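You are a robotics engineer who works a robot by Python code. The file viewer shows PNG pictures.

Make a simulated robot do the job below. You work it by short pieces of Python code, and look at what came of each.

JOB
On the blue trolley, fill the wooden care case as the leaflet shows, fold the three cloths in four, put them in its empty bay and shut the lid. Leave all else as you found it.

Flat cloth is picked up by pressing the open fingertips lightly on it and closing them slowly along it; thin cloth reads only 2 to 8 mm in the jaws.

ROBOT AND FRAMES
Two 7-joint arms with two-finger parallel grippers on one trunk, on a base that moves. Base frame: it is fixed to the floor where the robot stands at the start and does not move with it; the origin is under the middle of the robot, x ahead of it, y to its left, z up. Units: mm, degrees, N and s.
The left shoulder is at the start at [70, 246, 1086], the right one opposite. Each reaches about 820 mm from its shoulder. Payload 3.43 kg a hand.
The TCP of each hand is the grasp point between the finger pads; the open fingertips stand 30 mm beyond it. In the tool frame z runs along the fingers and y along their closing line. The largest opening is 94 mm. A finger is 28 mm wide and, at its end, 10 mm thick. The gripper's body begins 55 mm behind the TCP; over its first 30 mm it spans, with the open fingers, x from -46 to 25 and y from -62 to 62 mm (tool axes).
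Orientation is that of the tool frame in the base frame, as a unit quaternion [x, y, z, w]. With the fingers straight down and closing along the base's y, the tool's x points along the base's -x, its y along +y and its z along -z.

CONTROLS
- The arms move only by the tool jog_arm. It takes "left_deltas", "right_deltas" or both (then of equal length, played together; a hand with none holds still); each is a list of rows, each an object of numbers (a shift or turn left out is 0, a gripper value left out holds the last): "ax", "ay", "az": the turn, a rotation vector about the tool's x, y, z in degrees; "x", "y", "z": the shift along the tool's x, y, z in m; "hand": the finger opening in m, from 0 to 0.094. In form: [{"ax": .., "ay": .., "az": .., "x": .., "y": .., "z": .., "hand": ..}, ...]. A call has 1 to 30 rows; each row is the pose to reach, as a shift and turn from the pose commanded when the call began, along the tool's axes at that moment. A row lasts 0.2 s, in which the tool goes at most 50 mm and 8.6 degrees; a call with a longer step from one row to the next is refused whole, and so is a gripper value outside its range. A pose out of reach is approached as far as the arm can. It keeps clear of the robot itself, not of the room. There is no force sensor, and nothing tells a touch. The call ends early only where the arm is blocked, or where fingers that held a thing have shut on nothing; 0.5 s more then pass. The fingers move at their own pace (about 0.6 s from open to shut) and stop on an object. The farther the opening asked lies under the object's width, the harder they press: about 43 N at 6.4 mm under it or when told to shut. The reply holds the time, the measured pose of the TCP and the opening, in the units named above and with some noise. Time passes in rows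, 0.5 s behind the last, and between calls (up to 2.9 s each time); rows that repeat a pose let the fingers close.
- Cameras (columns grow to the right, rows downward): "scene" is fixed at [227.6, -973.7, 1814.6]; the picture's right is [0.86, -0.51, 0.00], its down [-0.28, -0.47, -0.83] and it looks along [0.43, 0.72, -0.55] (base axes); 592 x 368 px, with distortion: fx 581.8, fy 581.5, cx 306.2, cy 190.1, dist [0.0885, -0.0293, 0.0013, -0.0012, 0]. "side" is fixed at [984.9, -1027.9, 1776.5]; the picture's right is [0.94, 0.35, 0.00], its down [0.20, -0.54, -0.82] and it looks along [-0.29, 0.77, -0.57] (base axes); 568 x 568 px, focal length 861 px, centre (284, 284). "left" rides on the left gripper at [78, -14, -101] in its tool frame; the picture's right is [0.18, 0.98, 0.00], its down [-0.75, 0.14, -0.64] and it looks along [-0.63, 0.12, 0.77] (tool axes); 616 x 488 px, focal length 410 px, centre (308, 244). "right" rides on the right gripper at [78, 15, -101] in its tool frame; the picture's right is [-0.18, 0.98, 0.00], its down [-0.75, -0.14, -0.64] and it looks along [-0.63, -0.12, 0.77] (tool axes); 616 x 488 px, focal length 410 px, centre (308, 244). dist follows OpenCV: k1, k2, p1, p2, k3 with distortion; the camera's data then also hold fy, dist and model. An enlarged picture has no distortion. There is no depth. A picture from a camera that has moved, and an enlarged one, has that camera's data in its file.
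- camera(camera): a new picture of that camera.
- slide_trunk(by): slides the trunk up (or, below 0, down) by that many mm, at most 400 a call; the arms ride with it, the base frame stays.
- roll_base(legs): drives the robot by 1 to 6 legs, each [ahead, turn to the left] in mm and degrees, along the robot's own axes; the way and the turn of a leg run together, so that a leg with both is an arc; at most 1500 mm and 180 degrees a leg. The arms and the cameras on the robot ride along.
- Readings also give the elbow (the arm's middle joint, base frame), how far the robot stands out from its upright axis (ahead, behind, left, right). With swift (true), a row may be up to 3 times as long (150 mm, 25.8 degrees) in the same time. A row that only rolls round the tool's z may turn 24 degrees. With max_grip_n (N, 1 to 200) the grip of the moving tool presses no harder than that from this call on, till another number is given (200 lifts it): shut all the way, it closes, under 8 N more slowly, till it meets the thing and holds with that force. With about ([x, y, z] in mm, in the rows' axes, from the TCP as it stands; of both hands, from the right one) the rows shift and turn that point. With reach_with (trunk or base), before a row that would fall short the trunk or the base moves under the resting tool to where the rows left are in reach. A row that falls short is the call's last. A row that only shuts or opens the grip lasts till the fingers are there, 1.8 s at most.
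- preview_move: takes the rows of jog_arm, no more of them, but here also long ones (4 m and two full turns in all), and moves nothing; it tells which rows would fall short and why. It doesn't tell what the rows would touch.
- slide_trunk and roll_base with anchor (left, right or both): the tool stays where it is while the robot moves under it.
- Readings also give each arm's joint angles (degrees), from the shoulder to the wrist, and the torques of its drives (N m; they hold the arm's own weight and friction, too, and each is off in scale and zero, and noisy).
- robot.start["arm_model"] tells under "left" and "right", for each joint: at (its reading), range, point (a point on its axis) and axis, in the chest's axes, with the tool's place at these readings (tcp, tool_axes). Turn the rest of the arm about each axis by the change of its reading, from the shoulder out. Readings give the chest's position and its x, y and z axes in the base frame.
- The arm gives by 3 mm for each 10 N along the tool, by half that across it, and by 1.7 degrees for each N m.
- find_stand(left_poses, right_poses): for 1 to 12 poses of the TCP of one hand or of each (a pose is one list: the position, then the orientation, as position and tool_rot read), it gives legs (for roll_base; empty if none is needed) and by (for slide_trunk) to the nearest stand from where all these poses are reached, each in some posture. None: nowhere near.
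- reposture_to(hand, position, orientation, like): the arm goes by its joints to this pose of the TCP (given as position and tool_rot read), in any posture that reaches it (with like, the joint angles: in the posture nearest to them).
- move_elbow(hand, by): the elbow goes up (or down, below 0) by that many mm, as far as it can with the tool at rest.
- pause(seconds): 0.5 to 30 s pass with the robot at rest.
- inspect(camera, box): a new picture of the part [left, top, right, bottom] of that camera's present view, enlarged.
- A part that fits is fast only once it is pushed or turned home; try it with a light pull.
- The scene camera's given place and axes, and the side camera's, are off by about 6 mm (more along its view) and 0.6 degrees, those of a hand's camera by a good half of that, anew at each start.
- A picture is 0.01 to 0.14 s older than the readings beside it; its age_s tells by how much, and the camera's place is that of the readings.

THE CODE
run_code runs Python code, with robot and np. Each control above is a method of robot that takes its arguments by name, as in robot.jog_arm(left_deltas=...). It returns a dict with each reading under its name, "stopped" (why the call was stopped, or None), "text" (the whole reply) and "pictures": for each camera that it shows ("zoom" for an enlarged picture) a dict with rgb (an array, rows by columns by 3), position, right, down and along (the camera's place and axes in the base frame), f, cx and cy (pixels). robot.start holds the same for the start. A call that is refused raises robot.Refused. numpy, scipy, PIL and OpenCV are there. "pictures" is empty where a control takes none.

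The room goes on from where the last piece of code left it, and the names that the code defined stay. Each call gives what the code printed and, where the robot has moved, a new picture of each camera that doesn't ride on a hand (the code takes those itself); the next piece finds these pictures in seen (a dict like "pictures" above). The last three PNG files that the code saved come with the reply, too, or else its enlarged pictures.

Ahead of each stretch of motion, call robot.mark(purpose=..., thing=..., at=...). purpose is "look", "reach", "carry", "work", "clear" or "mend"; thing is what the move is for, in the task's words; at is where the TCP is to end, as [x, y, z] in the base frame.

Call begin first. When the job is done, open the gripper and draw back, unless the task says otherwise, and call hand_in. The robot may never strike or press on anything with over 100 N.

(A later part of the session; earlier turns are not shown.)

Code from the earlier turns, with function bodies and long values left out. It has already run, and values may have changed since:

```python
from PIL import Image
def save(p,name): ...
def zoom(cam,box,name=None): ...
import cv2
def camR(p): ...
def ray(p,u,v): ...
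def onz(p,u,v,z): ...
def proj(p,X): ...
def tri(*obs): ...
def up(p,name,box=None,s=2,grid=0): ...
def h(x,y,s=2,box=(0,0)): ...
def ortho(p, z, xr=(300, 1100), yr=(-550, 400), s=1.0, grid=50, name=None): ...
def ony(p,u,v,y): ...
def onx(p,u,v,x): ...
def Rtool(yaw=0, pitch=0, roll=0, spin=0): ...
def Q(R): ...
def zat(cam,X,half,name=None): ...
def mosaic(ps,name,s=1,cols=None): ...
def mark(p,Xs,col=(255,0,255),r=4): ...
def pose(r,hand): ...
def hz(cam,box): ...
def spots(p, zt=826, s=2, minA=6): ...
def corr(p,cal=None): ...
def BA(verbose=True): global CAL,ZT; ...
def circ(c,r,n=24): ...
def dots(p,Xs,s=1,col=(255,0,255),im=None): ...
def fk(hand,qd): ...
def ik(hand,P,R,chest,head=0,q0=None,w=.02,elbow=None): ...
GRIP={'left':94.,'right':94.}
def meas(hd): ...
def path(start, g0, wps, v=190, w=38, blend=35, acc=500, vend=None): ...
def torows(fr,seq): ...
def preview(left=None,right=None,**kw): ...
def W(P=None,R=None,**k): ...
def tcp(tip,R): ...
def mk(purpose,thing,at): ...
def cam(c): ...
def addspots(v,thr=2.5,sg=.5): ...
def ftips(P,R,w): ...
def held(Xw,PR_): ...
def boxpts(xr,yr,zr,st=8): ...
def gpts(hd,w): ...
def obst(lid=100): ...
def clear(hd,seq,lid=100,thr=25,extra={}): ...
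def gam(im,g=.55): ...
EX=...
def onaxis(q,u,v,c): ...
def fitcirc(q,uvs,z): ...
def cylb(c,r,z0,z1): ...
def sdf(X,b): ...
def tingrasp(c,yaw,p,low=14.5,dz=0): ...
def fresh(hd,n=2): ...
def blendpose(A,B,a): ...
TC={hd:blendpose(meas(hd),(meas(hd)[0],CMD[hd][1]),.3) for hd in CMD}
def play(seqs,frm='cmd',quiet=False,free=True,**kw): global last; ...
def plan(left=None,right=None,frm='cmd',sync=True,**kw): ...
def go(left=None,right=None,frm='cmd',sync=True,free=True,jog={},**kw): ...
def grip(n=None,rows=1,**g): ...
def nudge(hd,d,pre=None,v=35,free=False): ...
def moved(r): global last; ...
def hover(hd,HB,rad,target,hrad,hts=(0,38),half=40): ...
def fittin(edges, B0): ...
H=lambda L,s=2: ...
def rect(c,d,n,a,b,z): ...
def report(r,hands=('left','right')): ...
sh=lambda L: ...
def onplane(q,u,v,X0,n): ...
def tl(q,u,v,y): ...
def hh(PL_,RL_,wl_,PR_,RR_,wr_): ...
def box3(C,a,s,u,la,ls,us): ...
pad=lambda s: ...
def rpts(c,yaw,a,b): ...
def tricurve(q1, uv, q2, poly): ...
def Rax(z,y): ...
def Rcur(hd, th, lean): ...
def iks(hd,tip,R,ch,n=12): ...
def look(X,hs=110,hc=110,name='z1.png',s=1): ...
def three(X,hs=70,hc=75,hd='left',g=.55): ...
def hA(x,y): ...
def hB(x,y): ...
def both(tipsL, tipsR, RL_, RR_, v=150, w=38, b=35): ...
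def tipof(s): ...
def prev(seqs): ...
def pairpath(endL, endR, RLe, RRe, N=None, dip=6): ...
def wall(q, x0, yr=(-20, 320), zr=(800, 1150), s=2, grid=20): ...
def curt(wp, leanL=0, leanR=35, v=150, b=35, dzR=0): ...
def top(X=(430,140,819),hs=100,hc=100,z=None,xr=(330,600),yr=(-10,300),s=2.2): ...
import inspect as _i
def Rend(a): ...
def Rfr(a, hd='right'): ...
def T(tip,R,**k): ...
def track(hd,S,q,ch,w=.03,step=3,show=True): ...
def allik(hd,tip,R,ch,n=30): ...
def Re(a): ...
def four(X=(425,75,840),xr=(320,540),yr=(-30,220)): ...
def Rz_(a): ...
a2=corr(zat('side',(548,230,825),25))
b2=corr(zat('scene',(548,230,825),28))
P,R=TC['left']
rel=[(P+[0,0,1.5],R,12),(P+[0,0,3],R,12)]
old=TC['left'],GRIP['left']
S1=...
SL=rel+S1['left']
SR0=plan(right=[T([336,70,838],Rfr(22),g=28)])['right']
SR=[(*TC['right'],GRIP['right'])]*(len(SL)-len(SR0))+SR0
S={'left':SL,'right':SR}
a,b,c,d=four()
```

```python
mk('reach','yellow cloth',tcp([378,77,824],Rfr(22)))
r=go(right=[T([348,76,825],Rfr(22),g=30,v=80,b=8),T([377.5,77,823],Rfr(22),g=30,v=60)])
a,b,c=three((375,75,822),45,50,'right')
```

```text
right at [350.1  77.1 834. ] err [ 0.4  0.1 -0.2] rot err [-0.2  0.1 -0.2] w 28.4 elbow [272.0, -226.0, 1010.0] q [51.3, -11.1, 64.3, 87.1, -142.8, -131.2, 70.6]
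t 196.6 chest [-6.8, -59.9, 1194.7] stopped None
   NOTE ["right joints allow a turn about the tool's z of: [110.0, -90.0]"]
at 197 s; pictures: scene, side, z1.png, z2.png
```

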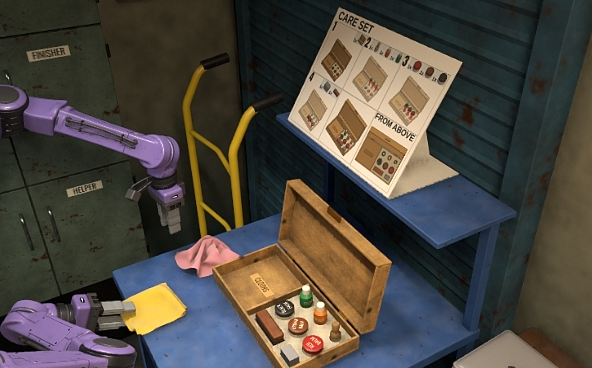

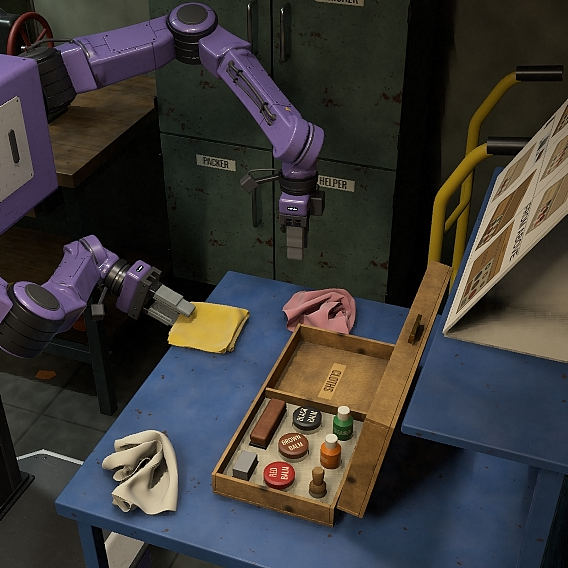

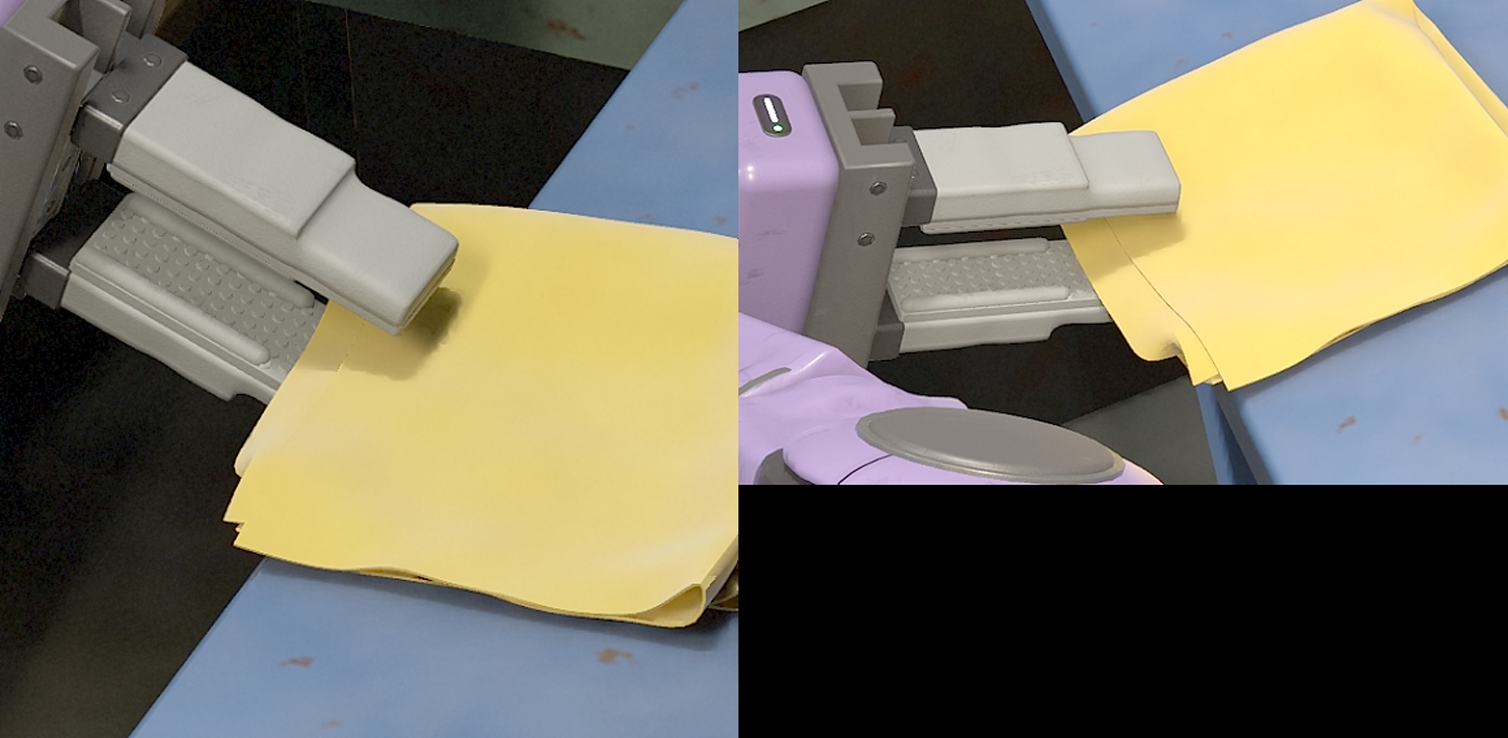

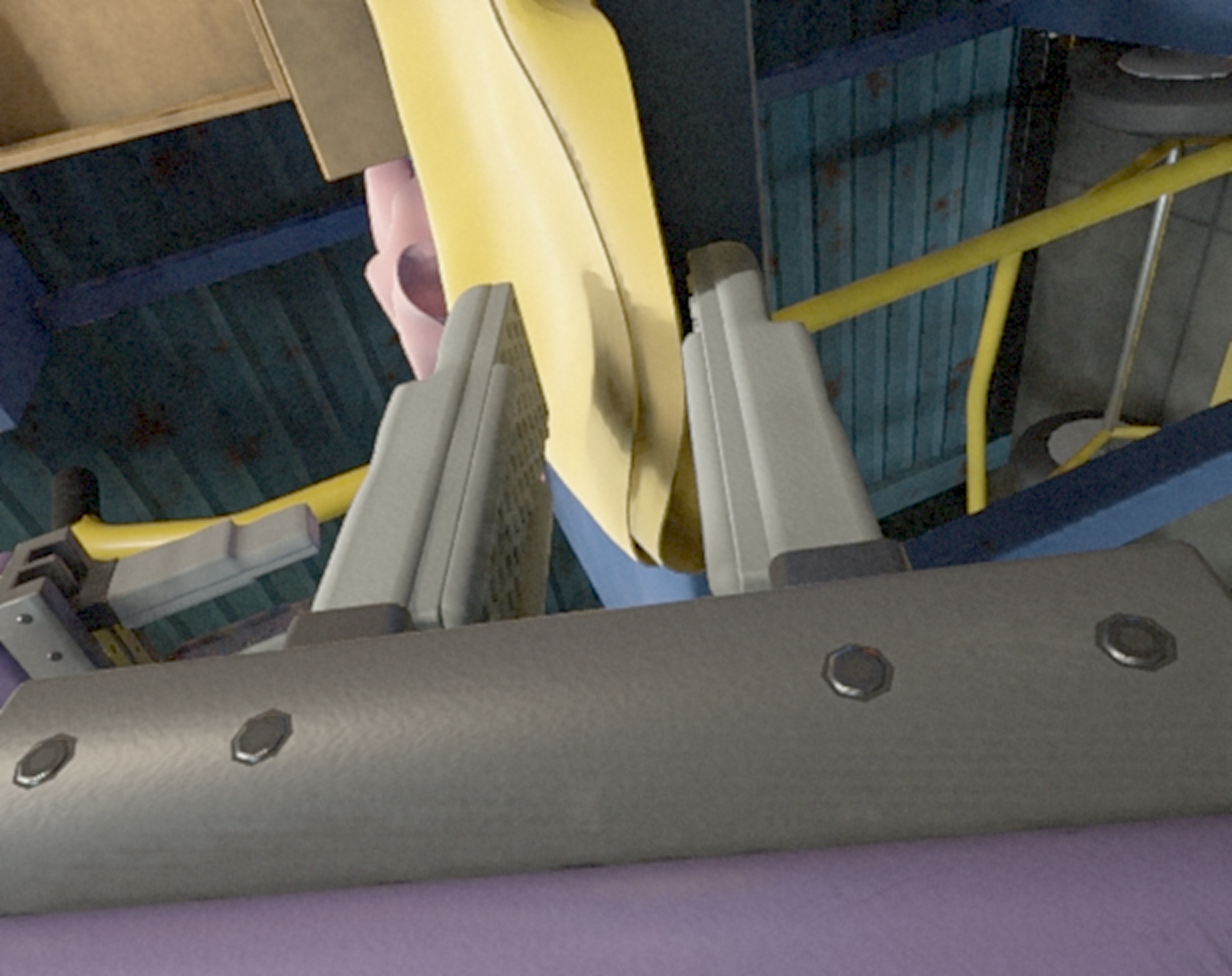

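```python
P,R=TC['right']
r=play({'right':[(P+[0.5,0,3],R,20),(P+[1.5,0,6],R,8),(P+[2,0,6.5],R,0),(P+[2,0,6.5],R,0)]},free=False)
a,b=look((378,75,826),30,35,s=1.3)
c=hz('right',[240,20,400,240]);Image.fromarray(cv2.resize(gam(c['rgb'],.55),None,fx=1.6,fy=1.6)).save('z2.png')
```

```text
right at [352.   76.8 840.8] err [ 0.1 -0.3  0.2] rot err [-0.2  0.1 -0.1] w 2.9 elbow [274.0, -227.0, 1012.0] q [51.9, -10.7, 65.1, 88.2, -142.2, -131.8, 70.2]
t 198.1 chest [-6.9, -59.8, 1194.7] stopped None
   NOTE ["right joints allow a turn about the tool's z of: [110.0, -90.0]"]
at 198 s; pictures: scene, side, z1.png, z2.png
```

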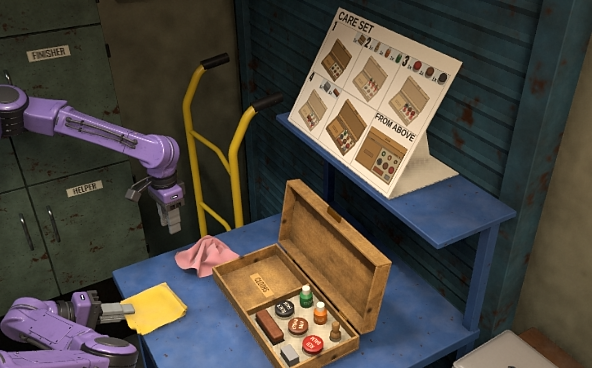

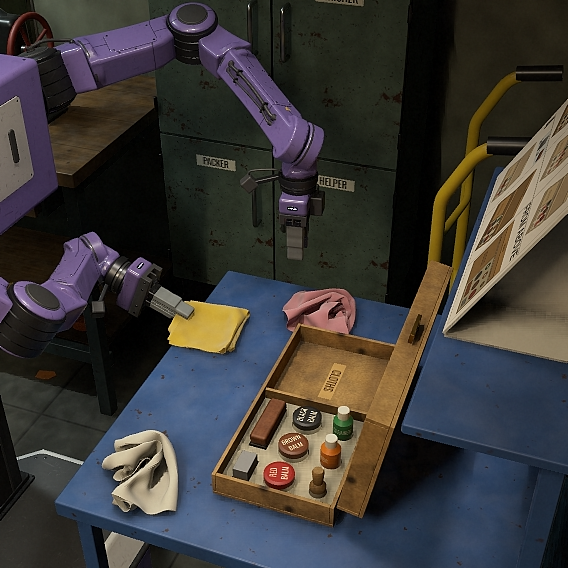

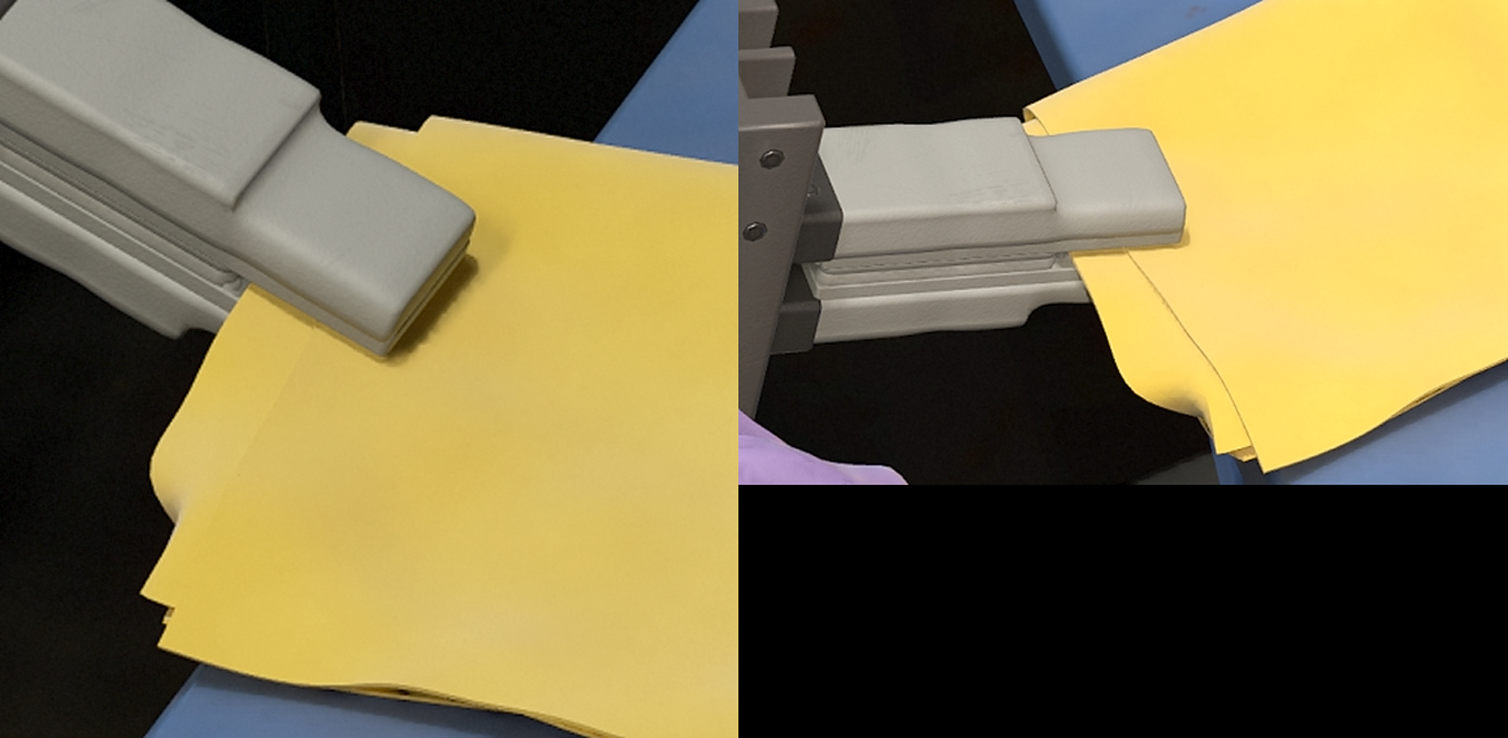

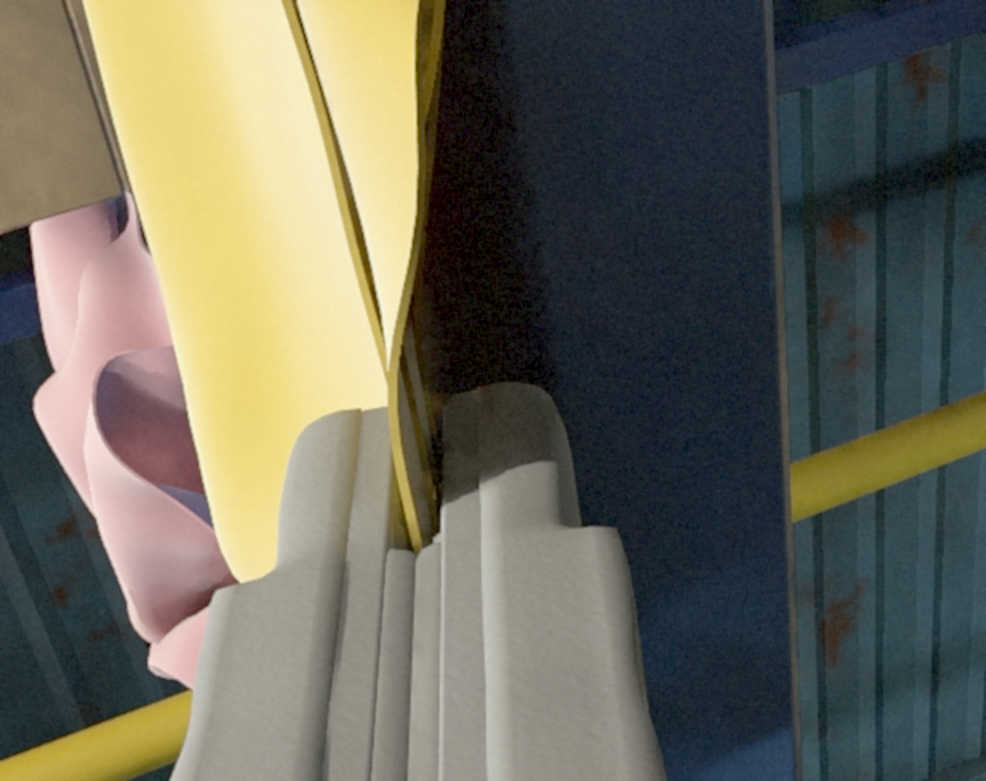

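```python
ims=[hz('right',[280,70,350,190])['rgb'].astype(float) for i in range(6)]
im=np.mean(ims,0);Image.fromarray(cv2.resize((255*(im/255)**.38).astype(np.uint8),None,fx=1.8,fy=1.8)).save('z2.png')
```

```text
at 198 s; pictures: z2.png
```

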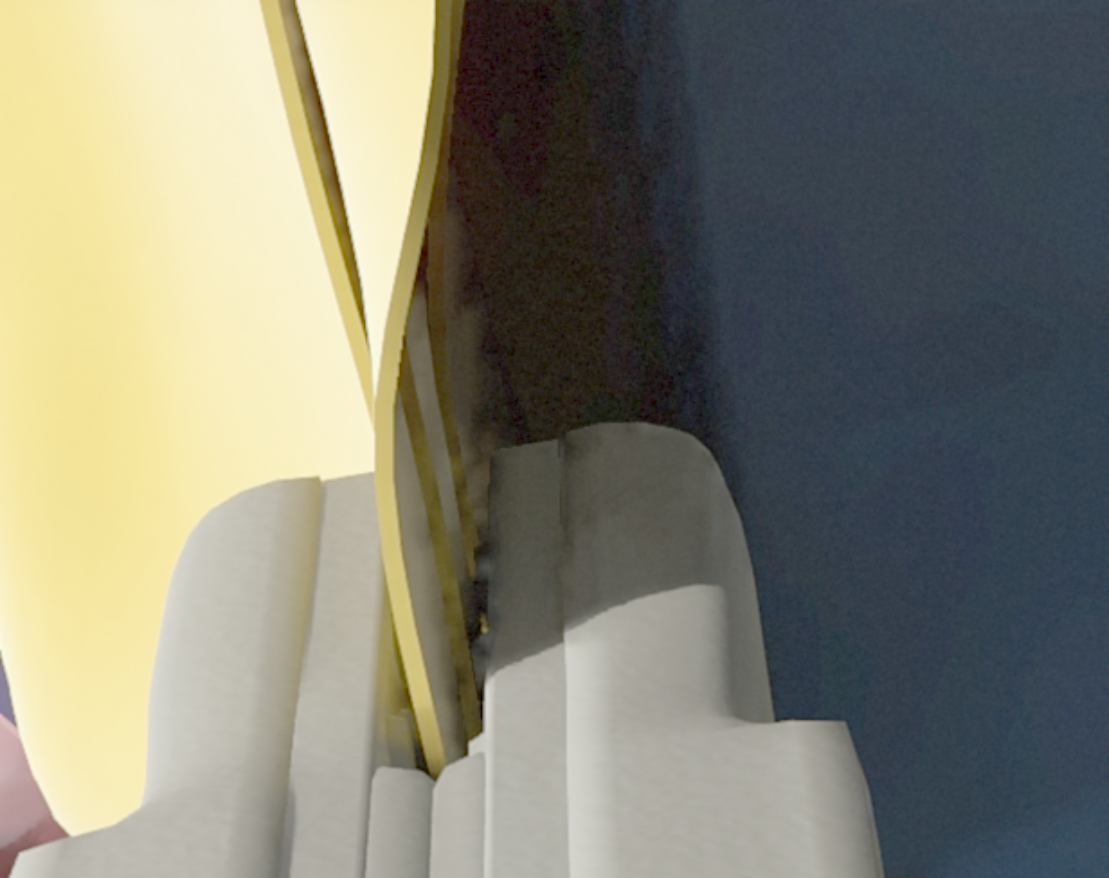

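```python
S=plan(right=[T([392,76,870],Rfr(22),v=110,b=20),T([440,62,950],Rfr(25),v=140),T([530,35,985],Rz_(-3)@Rfr(28),v=150),T([655,8,980],Rz_(-4)@Rfr(32),v=130)],acc=300)
prev(S);clear('right',S['right'],extra=EX);print(min(hh(*TC['left'],32,*s) for s in S['right']))
mk('carry','yellow cloth',S['right'][-1][0])
r=play(S)
a,b,c=three((690,0,900),85,85,'right')
```

```text
16 rows: every row is in reach
right 16 rows; near: {('fing', 'table'): (6.7, 0)}
77.7
right at [629.4   9.2 996.4] err [-0.2 -0.6  0.5] rot err [ 0.1 -0.4  0.2] w 2.9 elbow [347.0, -290.0, 1139.0] q [79.2, 2.4, 86.4, 75.6, -131.6, -90.8, 26.2]
t 201.7 chest [-6.8, -59.8, 1194.7] stopped None
   NOTE ["right joints allow a turn about the tool's z of: [170.0, -210.0]"]
at 202 s; pictures: scene, side, z1.png, z2.png
```

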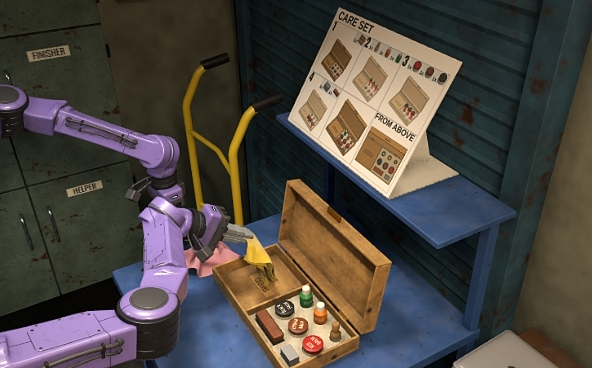

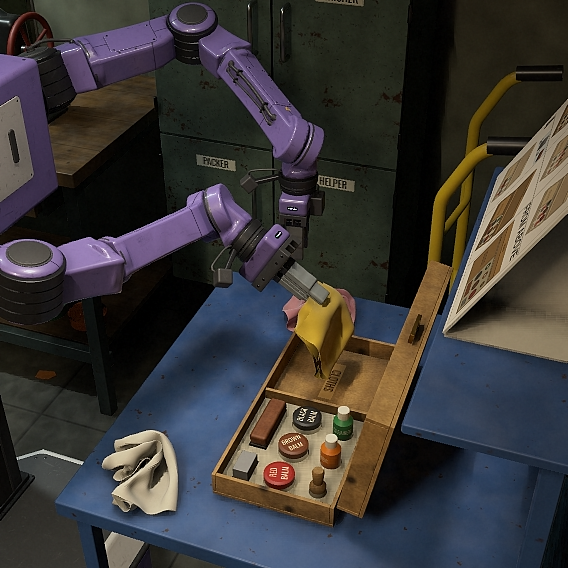

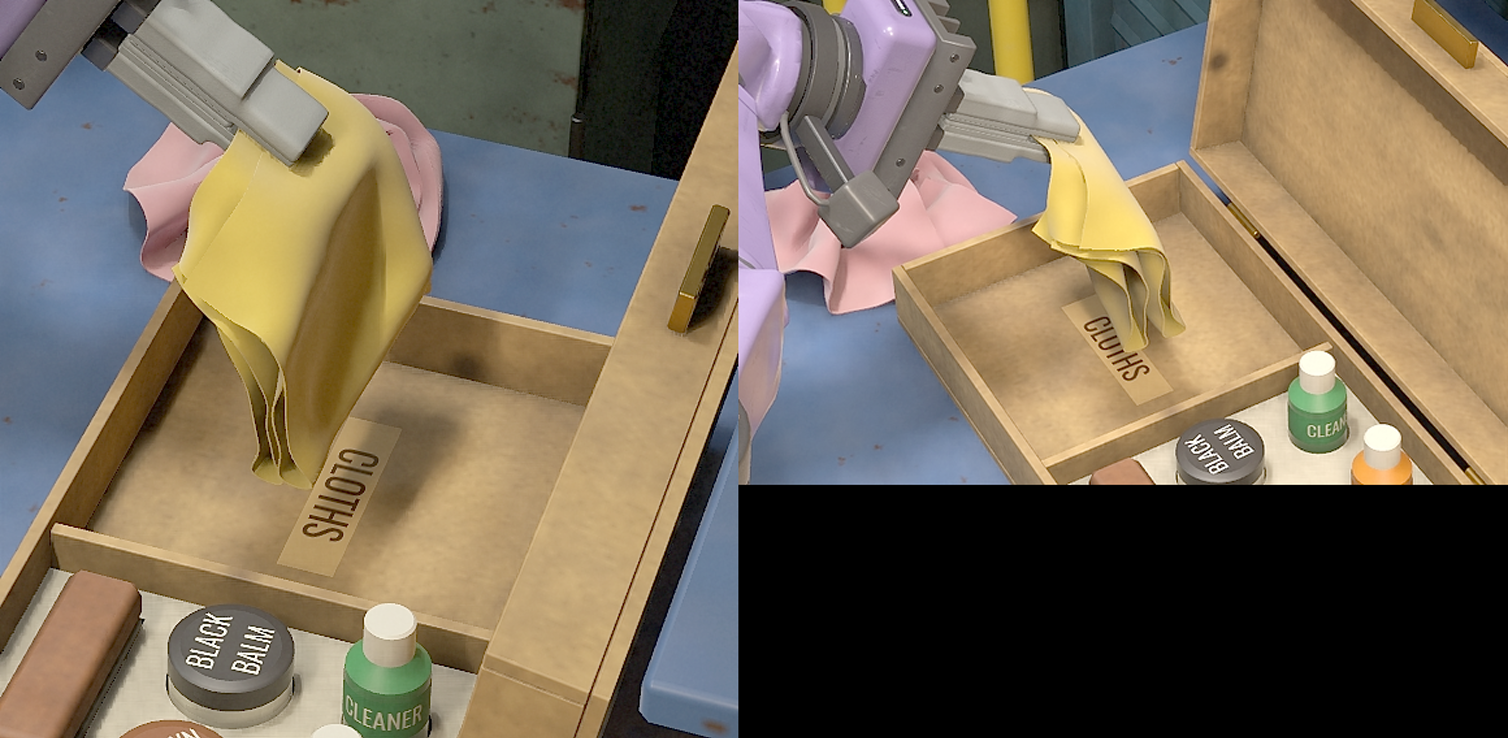

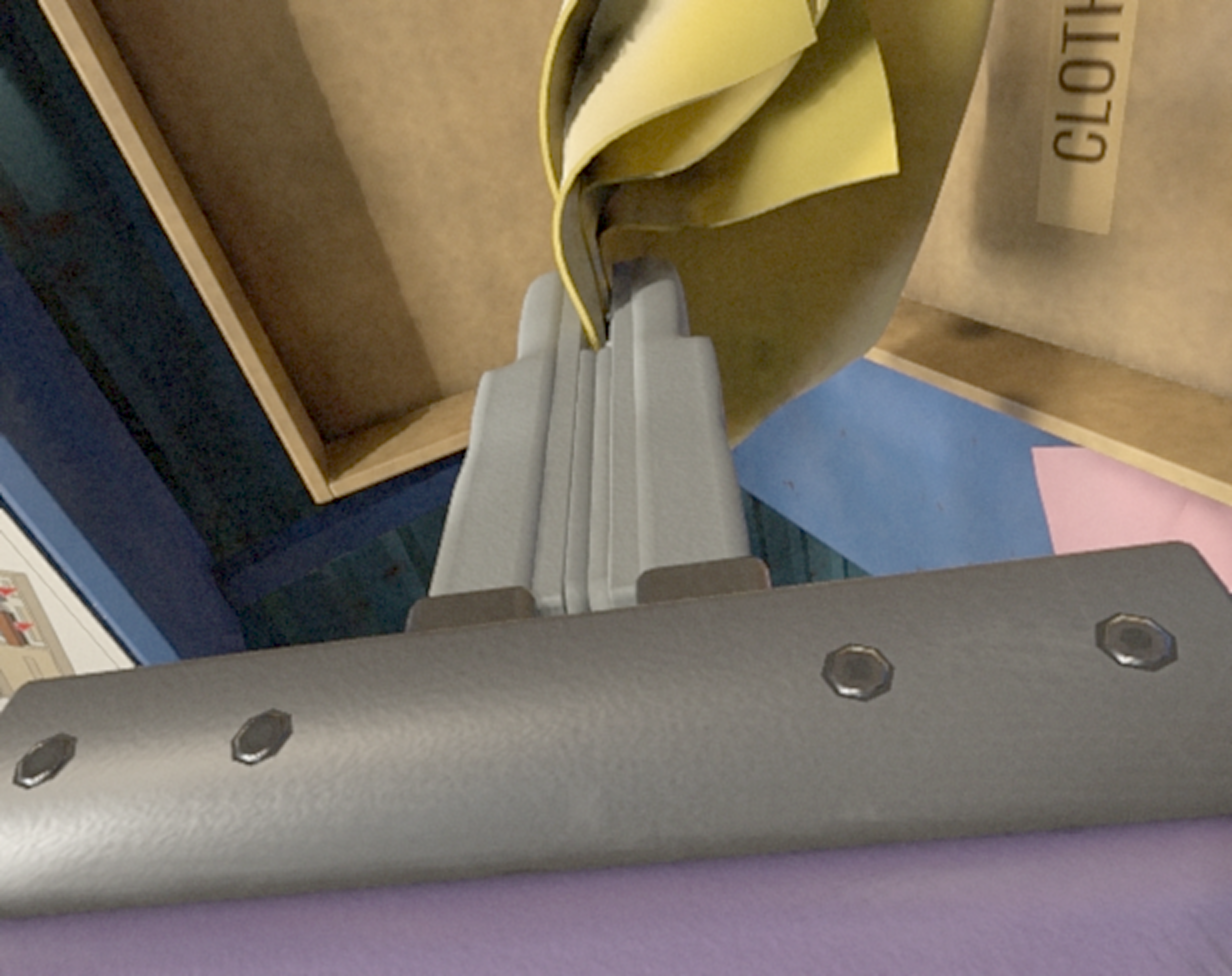

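```python
for nm,pa,pb in (('loop1',(268,478),(1139,349)),('loop2',(305,488),(1180,333)),('corner',(174,266),(1033,230))):
    print(nm,tri((a,*hA(*pa)),(b,*hB(*pb))))
print('bottom corner',tri((b,*hB(1033,230)),(c,*h(897,172))),tri((a,*hA(174,266)),(c,*h(815,45))))
l=corr(cam('left'));Image.fromarray(cv2.resize(gam(l['rgb'],.7),None,fx=1.5,fy=1.5)).save('z1.png')
for y in (50,60,70): print(y,ony(a,*hA(431,272),y))
```

```text
loop1 (array([664.8, -49.5, 873.4]), [0.5, 0.5])
loop2 (array([683. , -61.5, 884.7]), [0.0, 0.0])
corner (array([621.5, -27.5, 949.7]), [4.6, 4.6])
bottom corner (array([627.4, -11.5, 942. ]), [0.5, 0.5]) (array([625.3, -35.3, 954.7]), [3.8, 3.8])
50 [695.3  50.  904.7]
60 [692.6  60.  896.6]
70 [690.   70.  888.5]
at 202 s; pictures: z1.png
```

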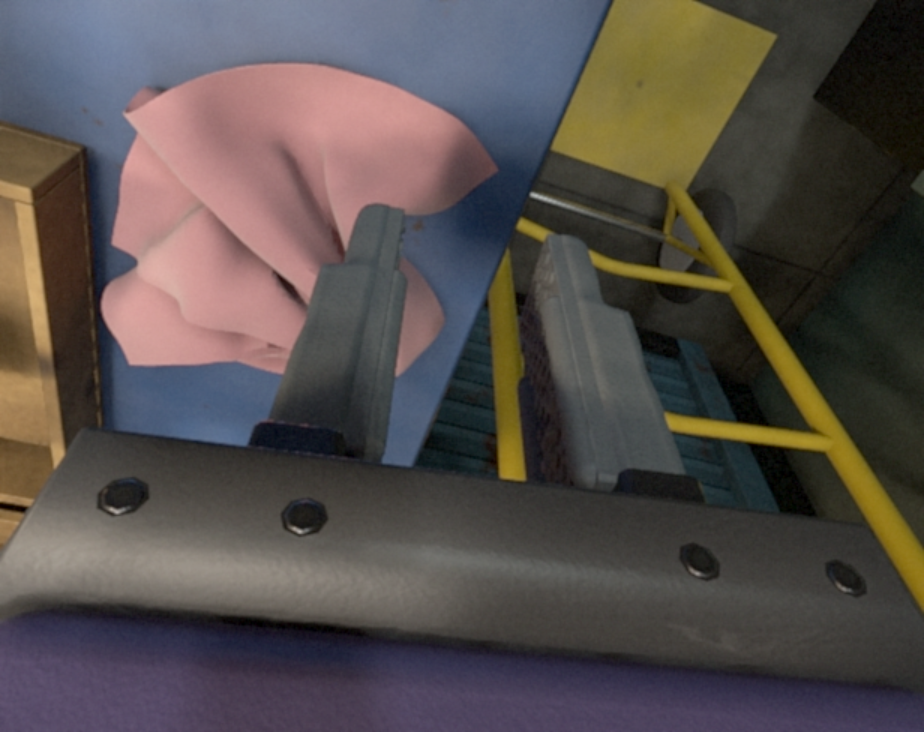

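```python
Rb=lambda p,yw=-4: Rz_(yw)@Rfr(p)
S=plan(right=[T([726,5,950],Rb(38),v=100,b=15),T([716,4,918],Rb(43),v=70,b=15),T([680,-2,886],Rb(50),v=80),T([646,-12,870],Rb(56),v=70)],acc=300)
prev(S);clear('right',S['right'],extra=EX);print(min(hh(*TC['left'],32,*s) for s in S['right']))
mk('carry','yellow cloth',S['right'][-1][0])
r=play(S)
a,b,c=three((680,0,850),70,75,'right')
```

```text
13 rows: every row is in reach
right 13 rows; near: {}
100.5
right at [629.1 -11.  895.1] err [-0.2 -0.2  0.2] rot err [ 0.  -0.2  0. ] w 2.9 elbow [338.0, -279.0, 1107.0] q [72.4, 0.2, 90.6, 60.6, -115.1, -82.3, 7.2]
t 205.2 chest [-6.8, -59.7, 1194.5] stopped None
   NOTE ["right joints allow a turn about the tool's z of: [190.0, -180.0]"]
at 205 s; pictures: scene, side, z1.png, z2.png
```

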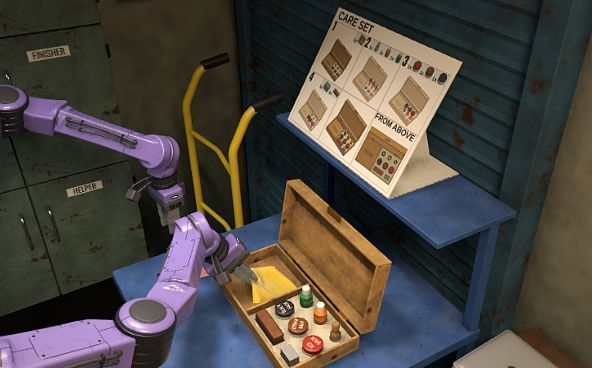

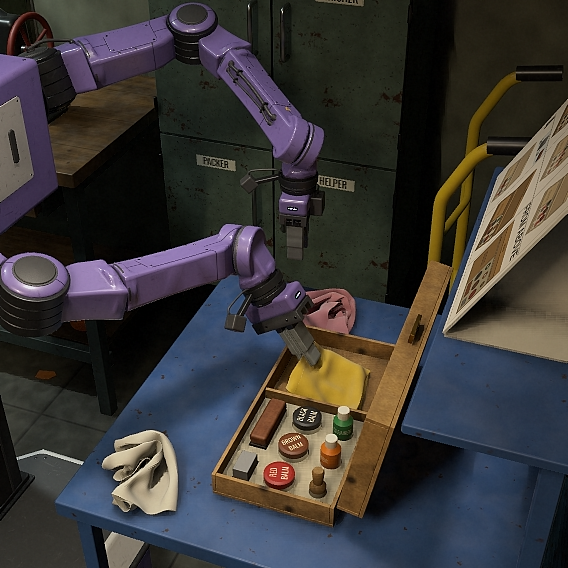

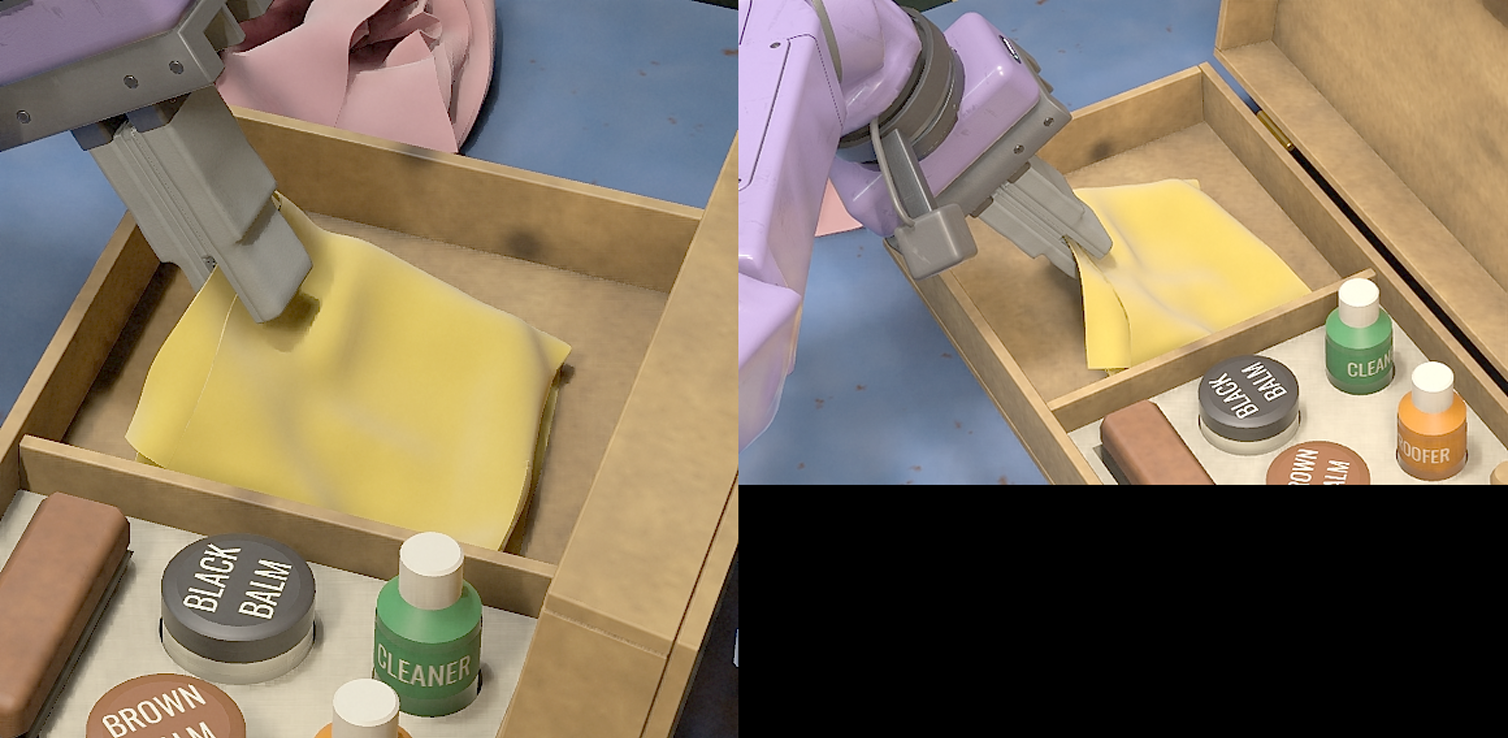

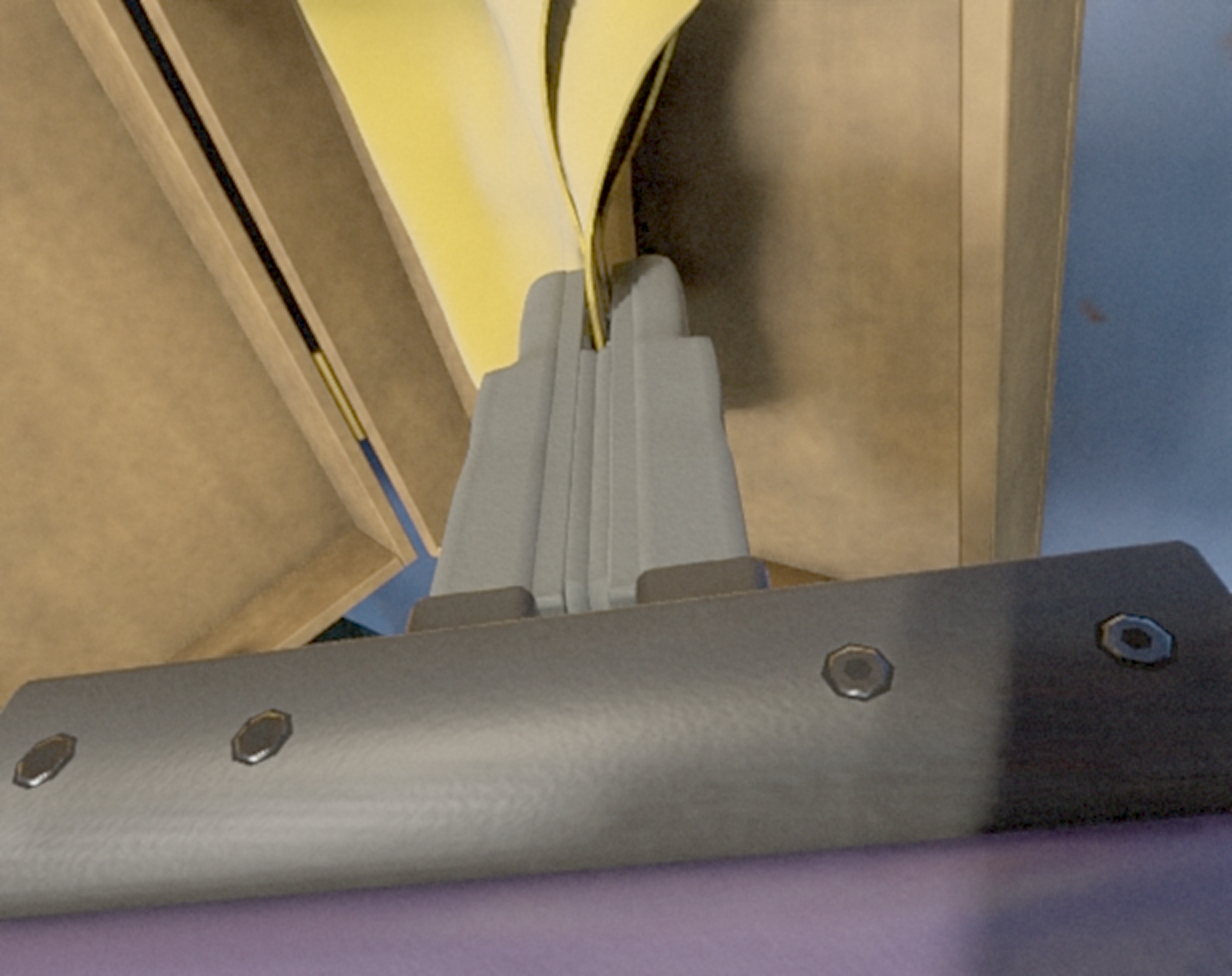

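```python
print(onz(a,*hA(571,348),830),onz(b,*hB(1198,180),830),onz(b,*hB(1310,290),830))
S=plan(right=[T([641,6,852],Rb(60,-1),v=60,b=8),T([638,13,837],Rb(63,0),v=50)],acc=300)
prev(S);clear('right',S['right'],extra=EX);clear('right',[(*S['right'][-1][:2],13)],extra=EX)
mk('carry','yellow cloth',S['right'][-1][0])
r=play(S)
a,b,c=three((680,0,850),70,75,'right')
```

```text
[730.1  44.8 830. ] [734.4  43.8 830. ] [743.  -53.1 830. ]
5 rows: every row is in reach
right 5 rows; near: {('fing', 'front'): (12.5, 4), ('fing', 'table'): (13.2, 4)}
right 1 rows; near: {('fing', 'table'): (10.2, 0), ('fing', 'front'): (6.1, 0)}
right at [623.8  13.6 864.7] err [-0.6  0.6  1. ] rot err [-0.2 -0.1 -0.1] w 2.9 elbow [330.0, -241.0, 1102.0] q [70.8, -7.5, 90.9, 47.2, -108.9, -77.8, -4.7]
t 206.7 chest [-7.5, -59.7, 1194.5] stopped None
   NOTE ["right joints allow a turn about the tool's z of: [180.0, -160.0]"]
at 207 s; pictures: scene, side, z1.png, z2.png
```

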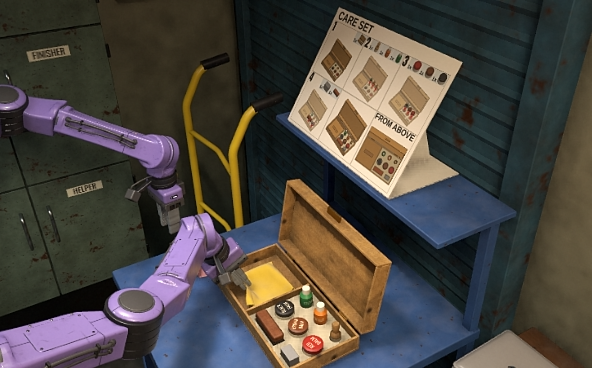

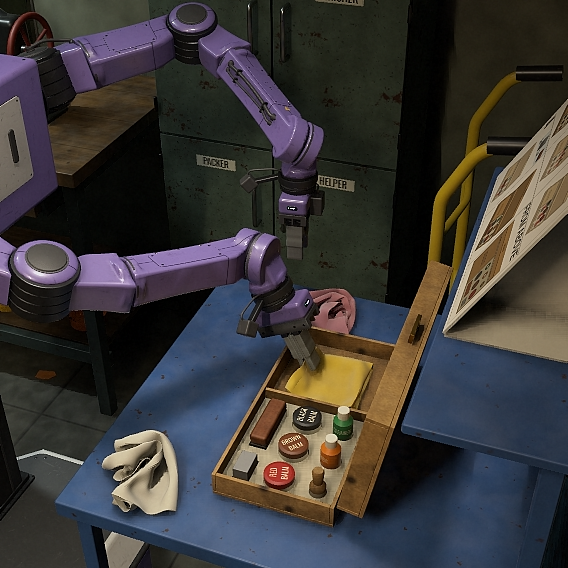

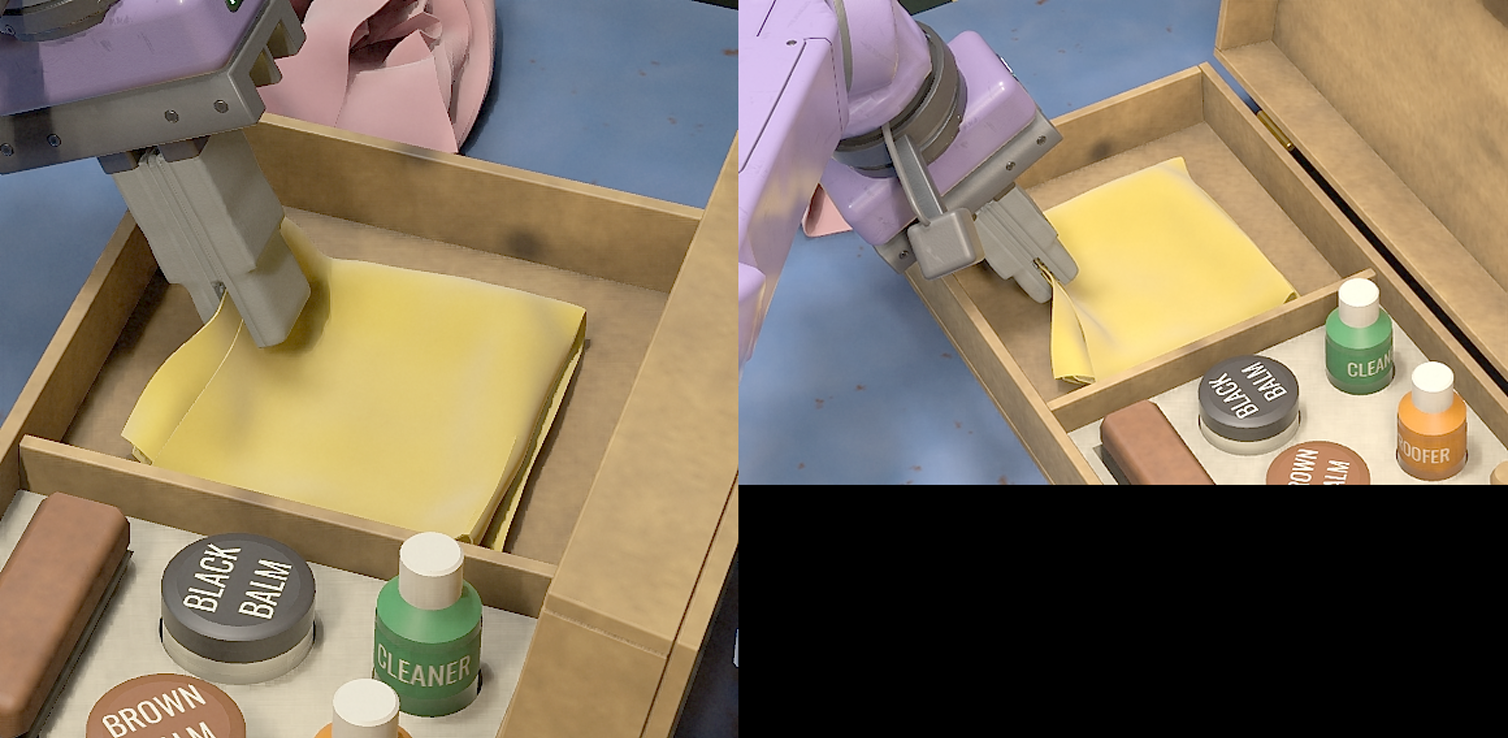

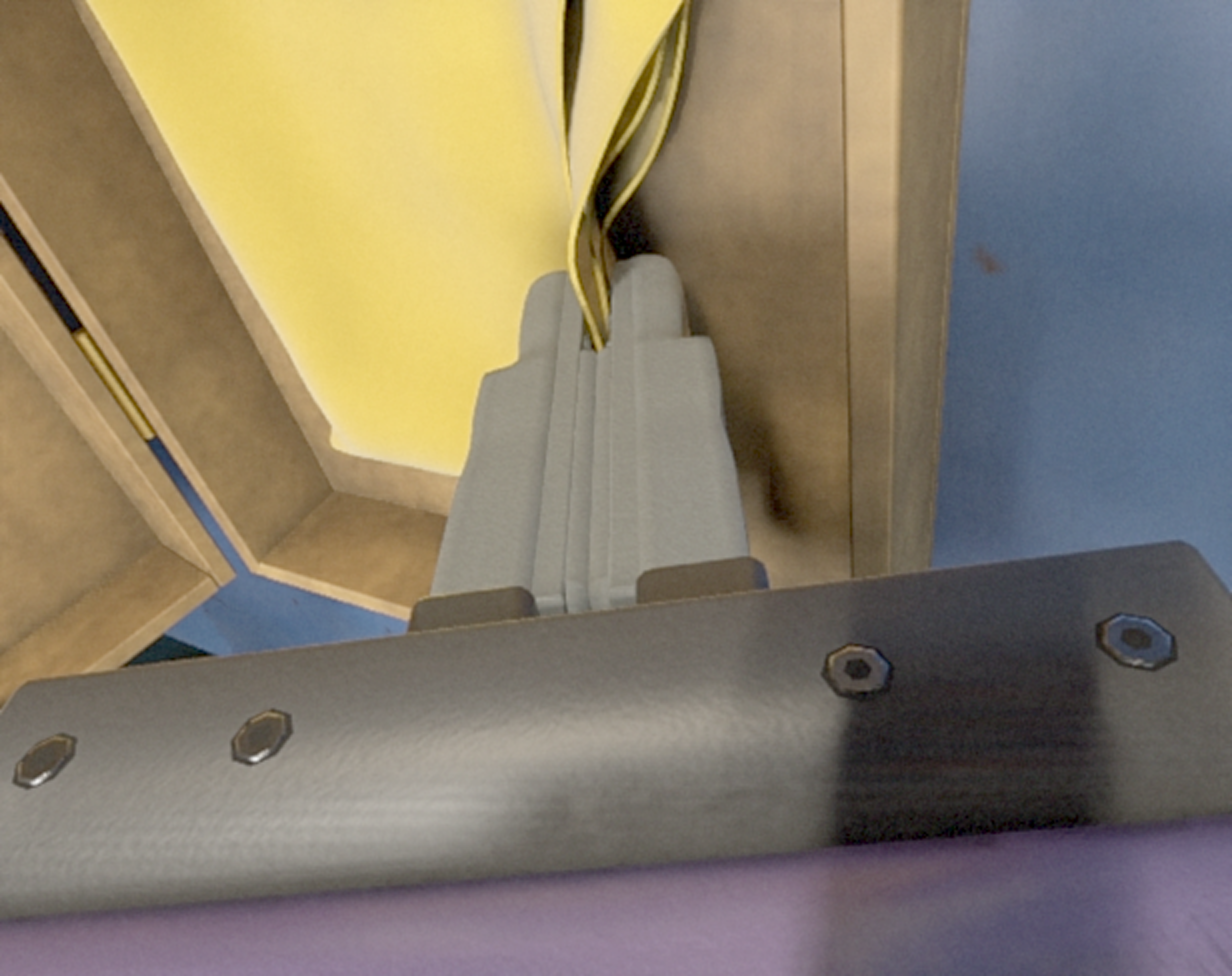

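```python
l=corr(hz('left',[200,20,380,200]))
a=corr(zat('side',(548,215,825),28));b=corr(zat('scene',(548,215,825),30))
mosaic([gam(l['rgb'],.9),gam(a['rgb'],1)],'z1.png',1.4)
xr=(490,610);yr=(140,270)
mosaic([gam(ortho(q_,821,xr,yr,4,grid=10),.9) for q_ in(l,a,b)],'z2.png')
```

```text
at 207 s; pictures: z1.png, z2.png
```

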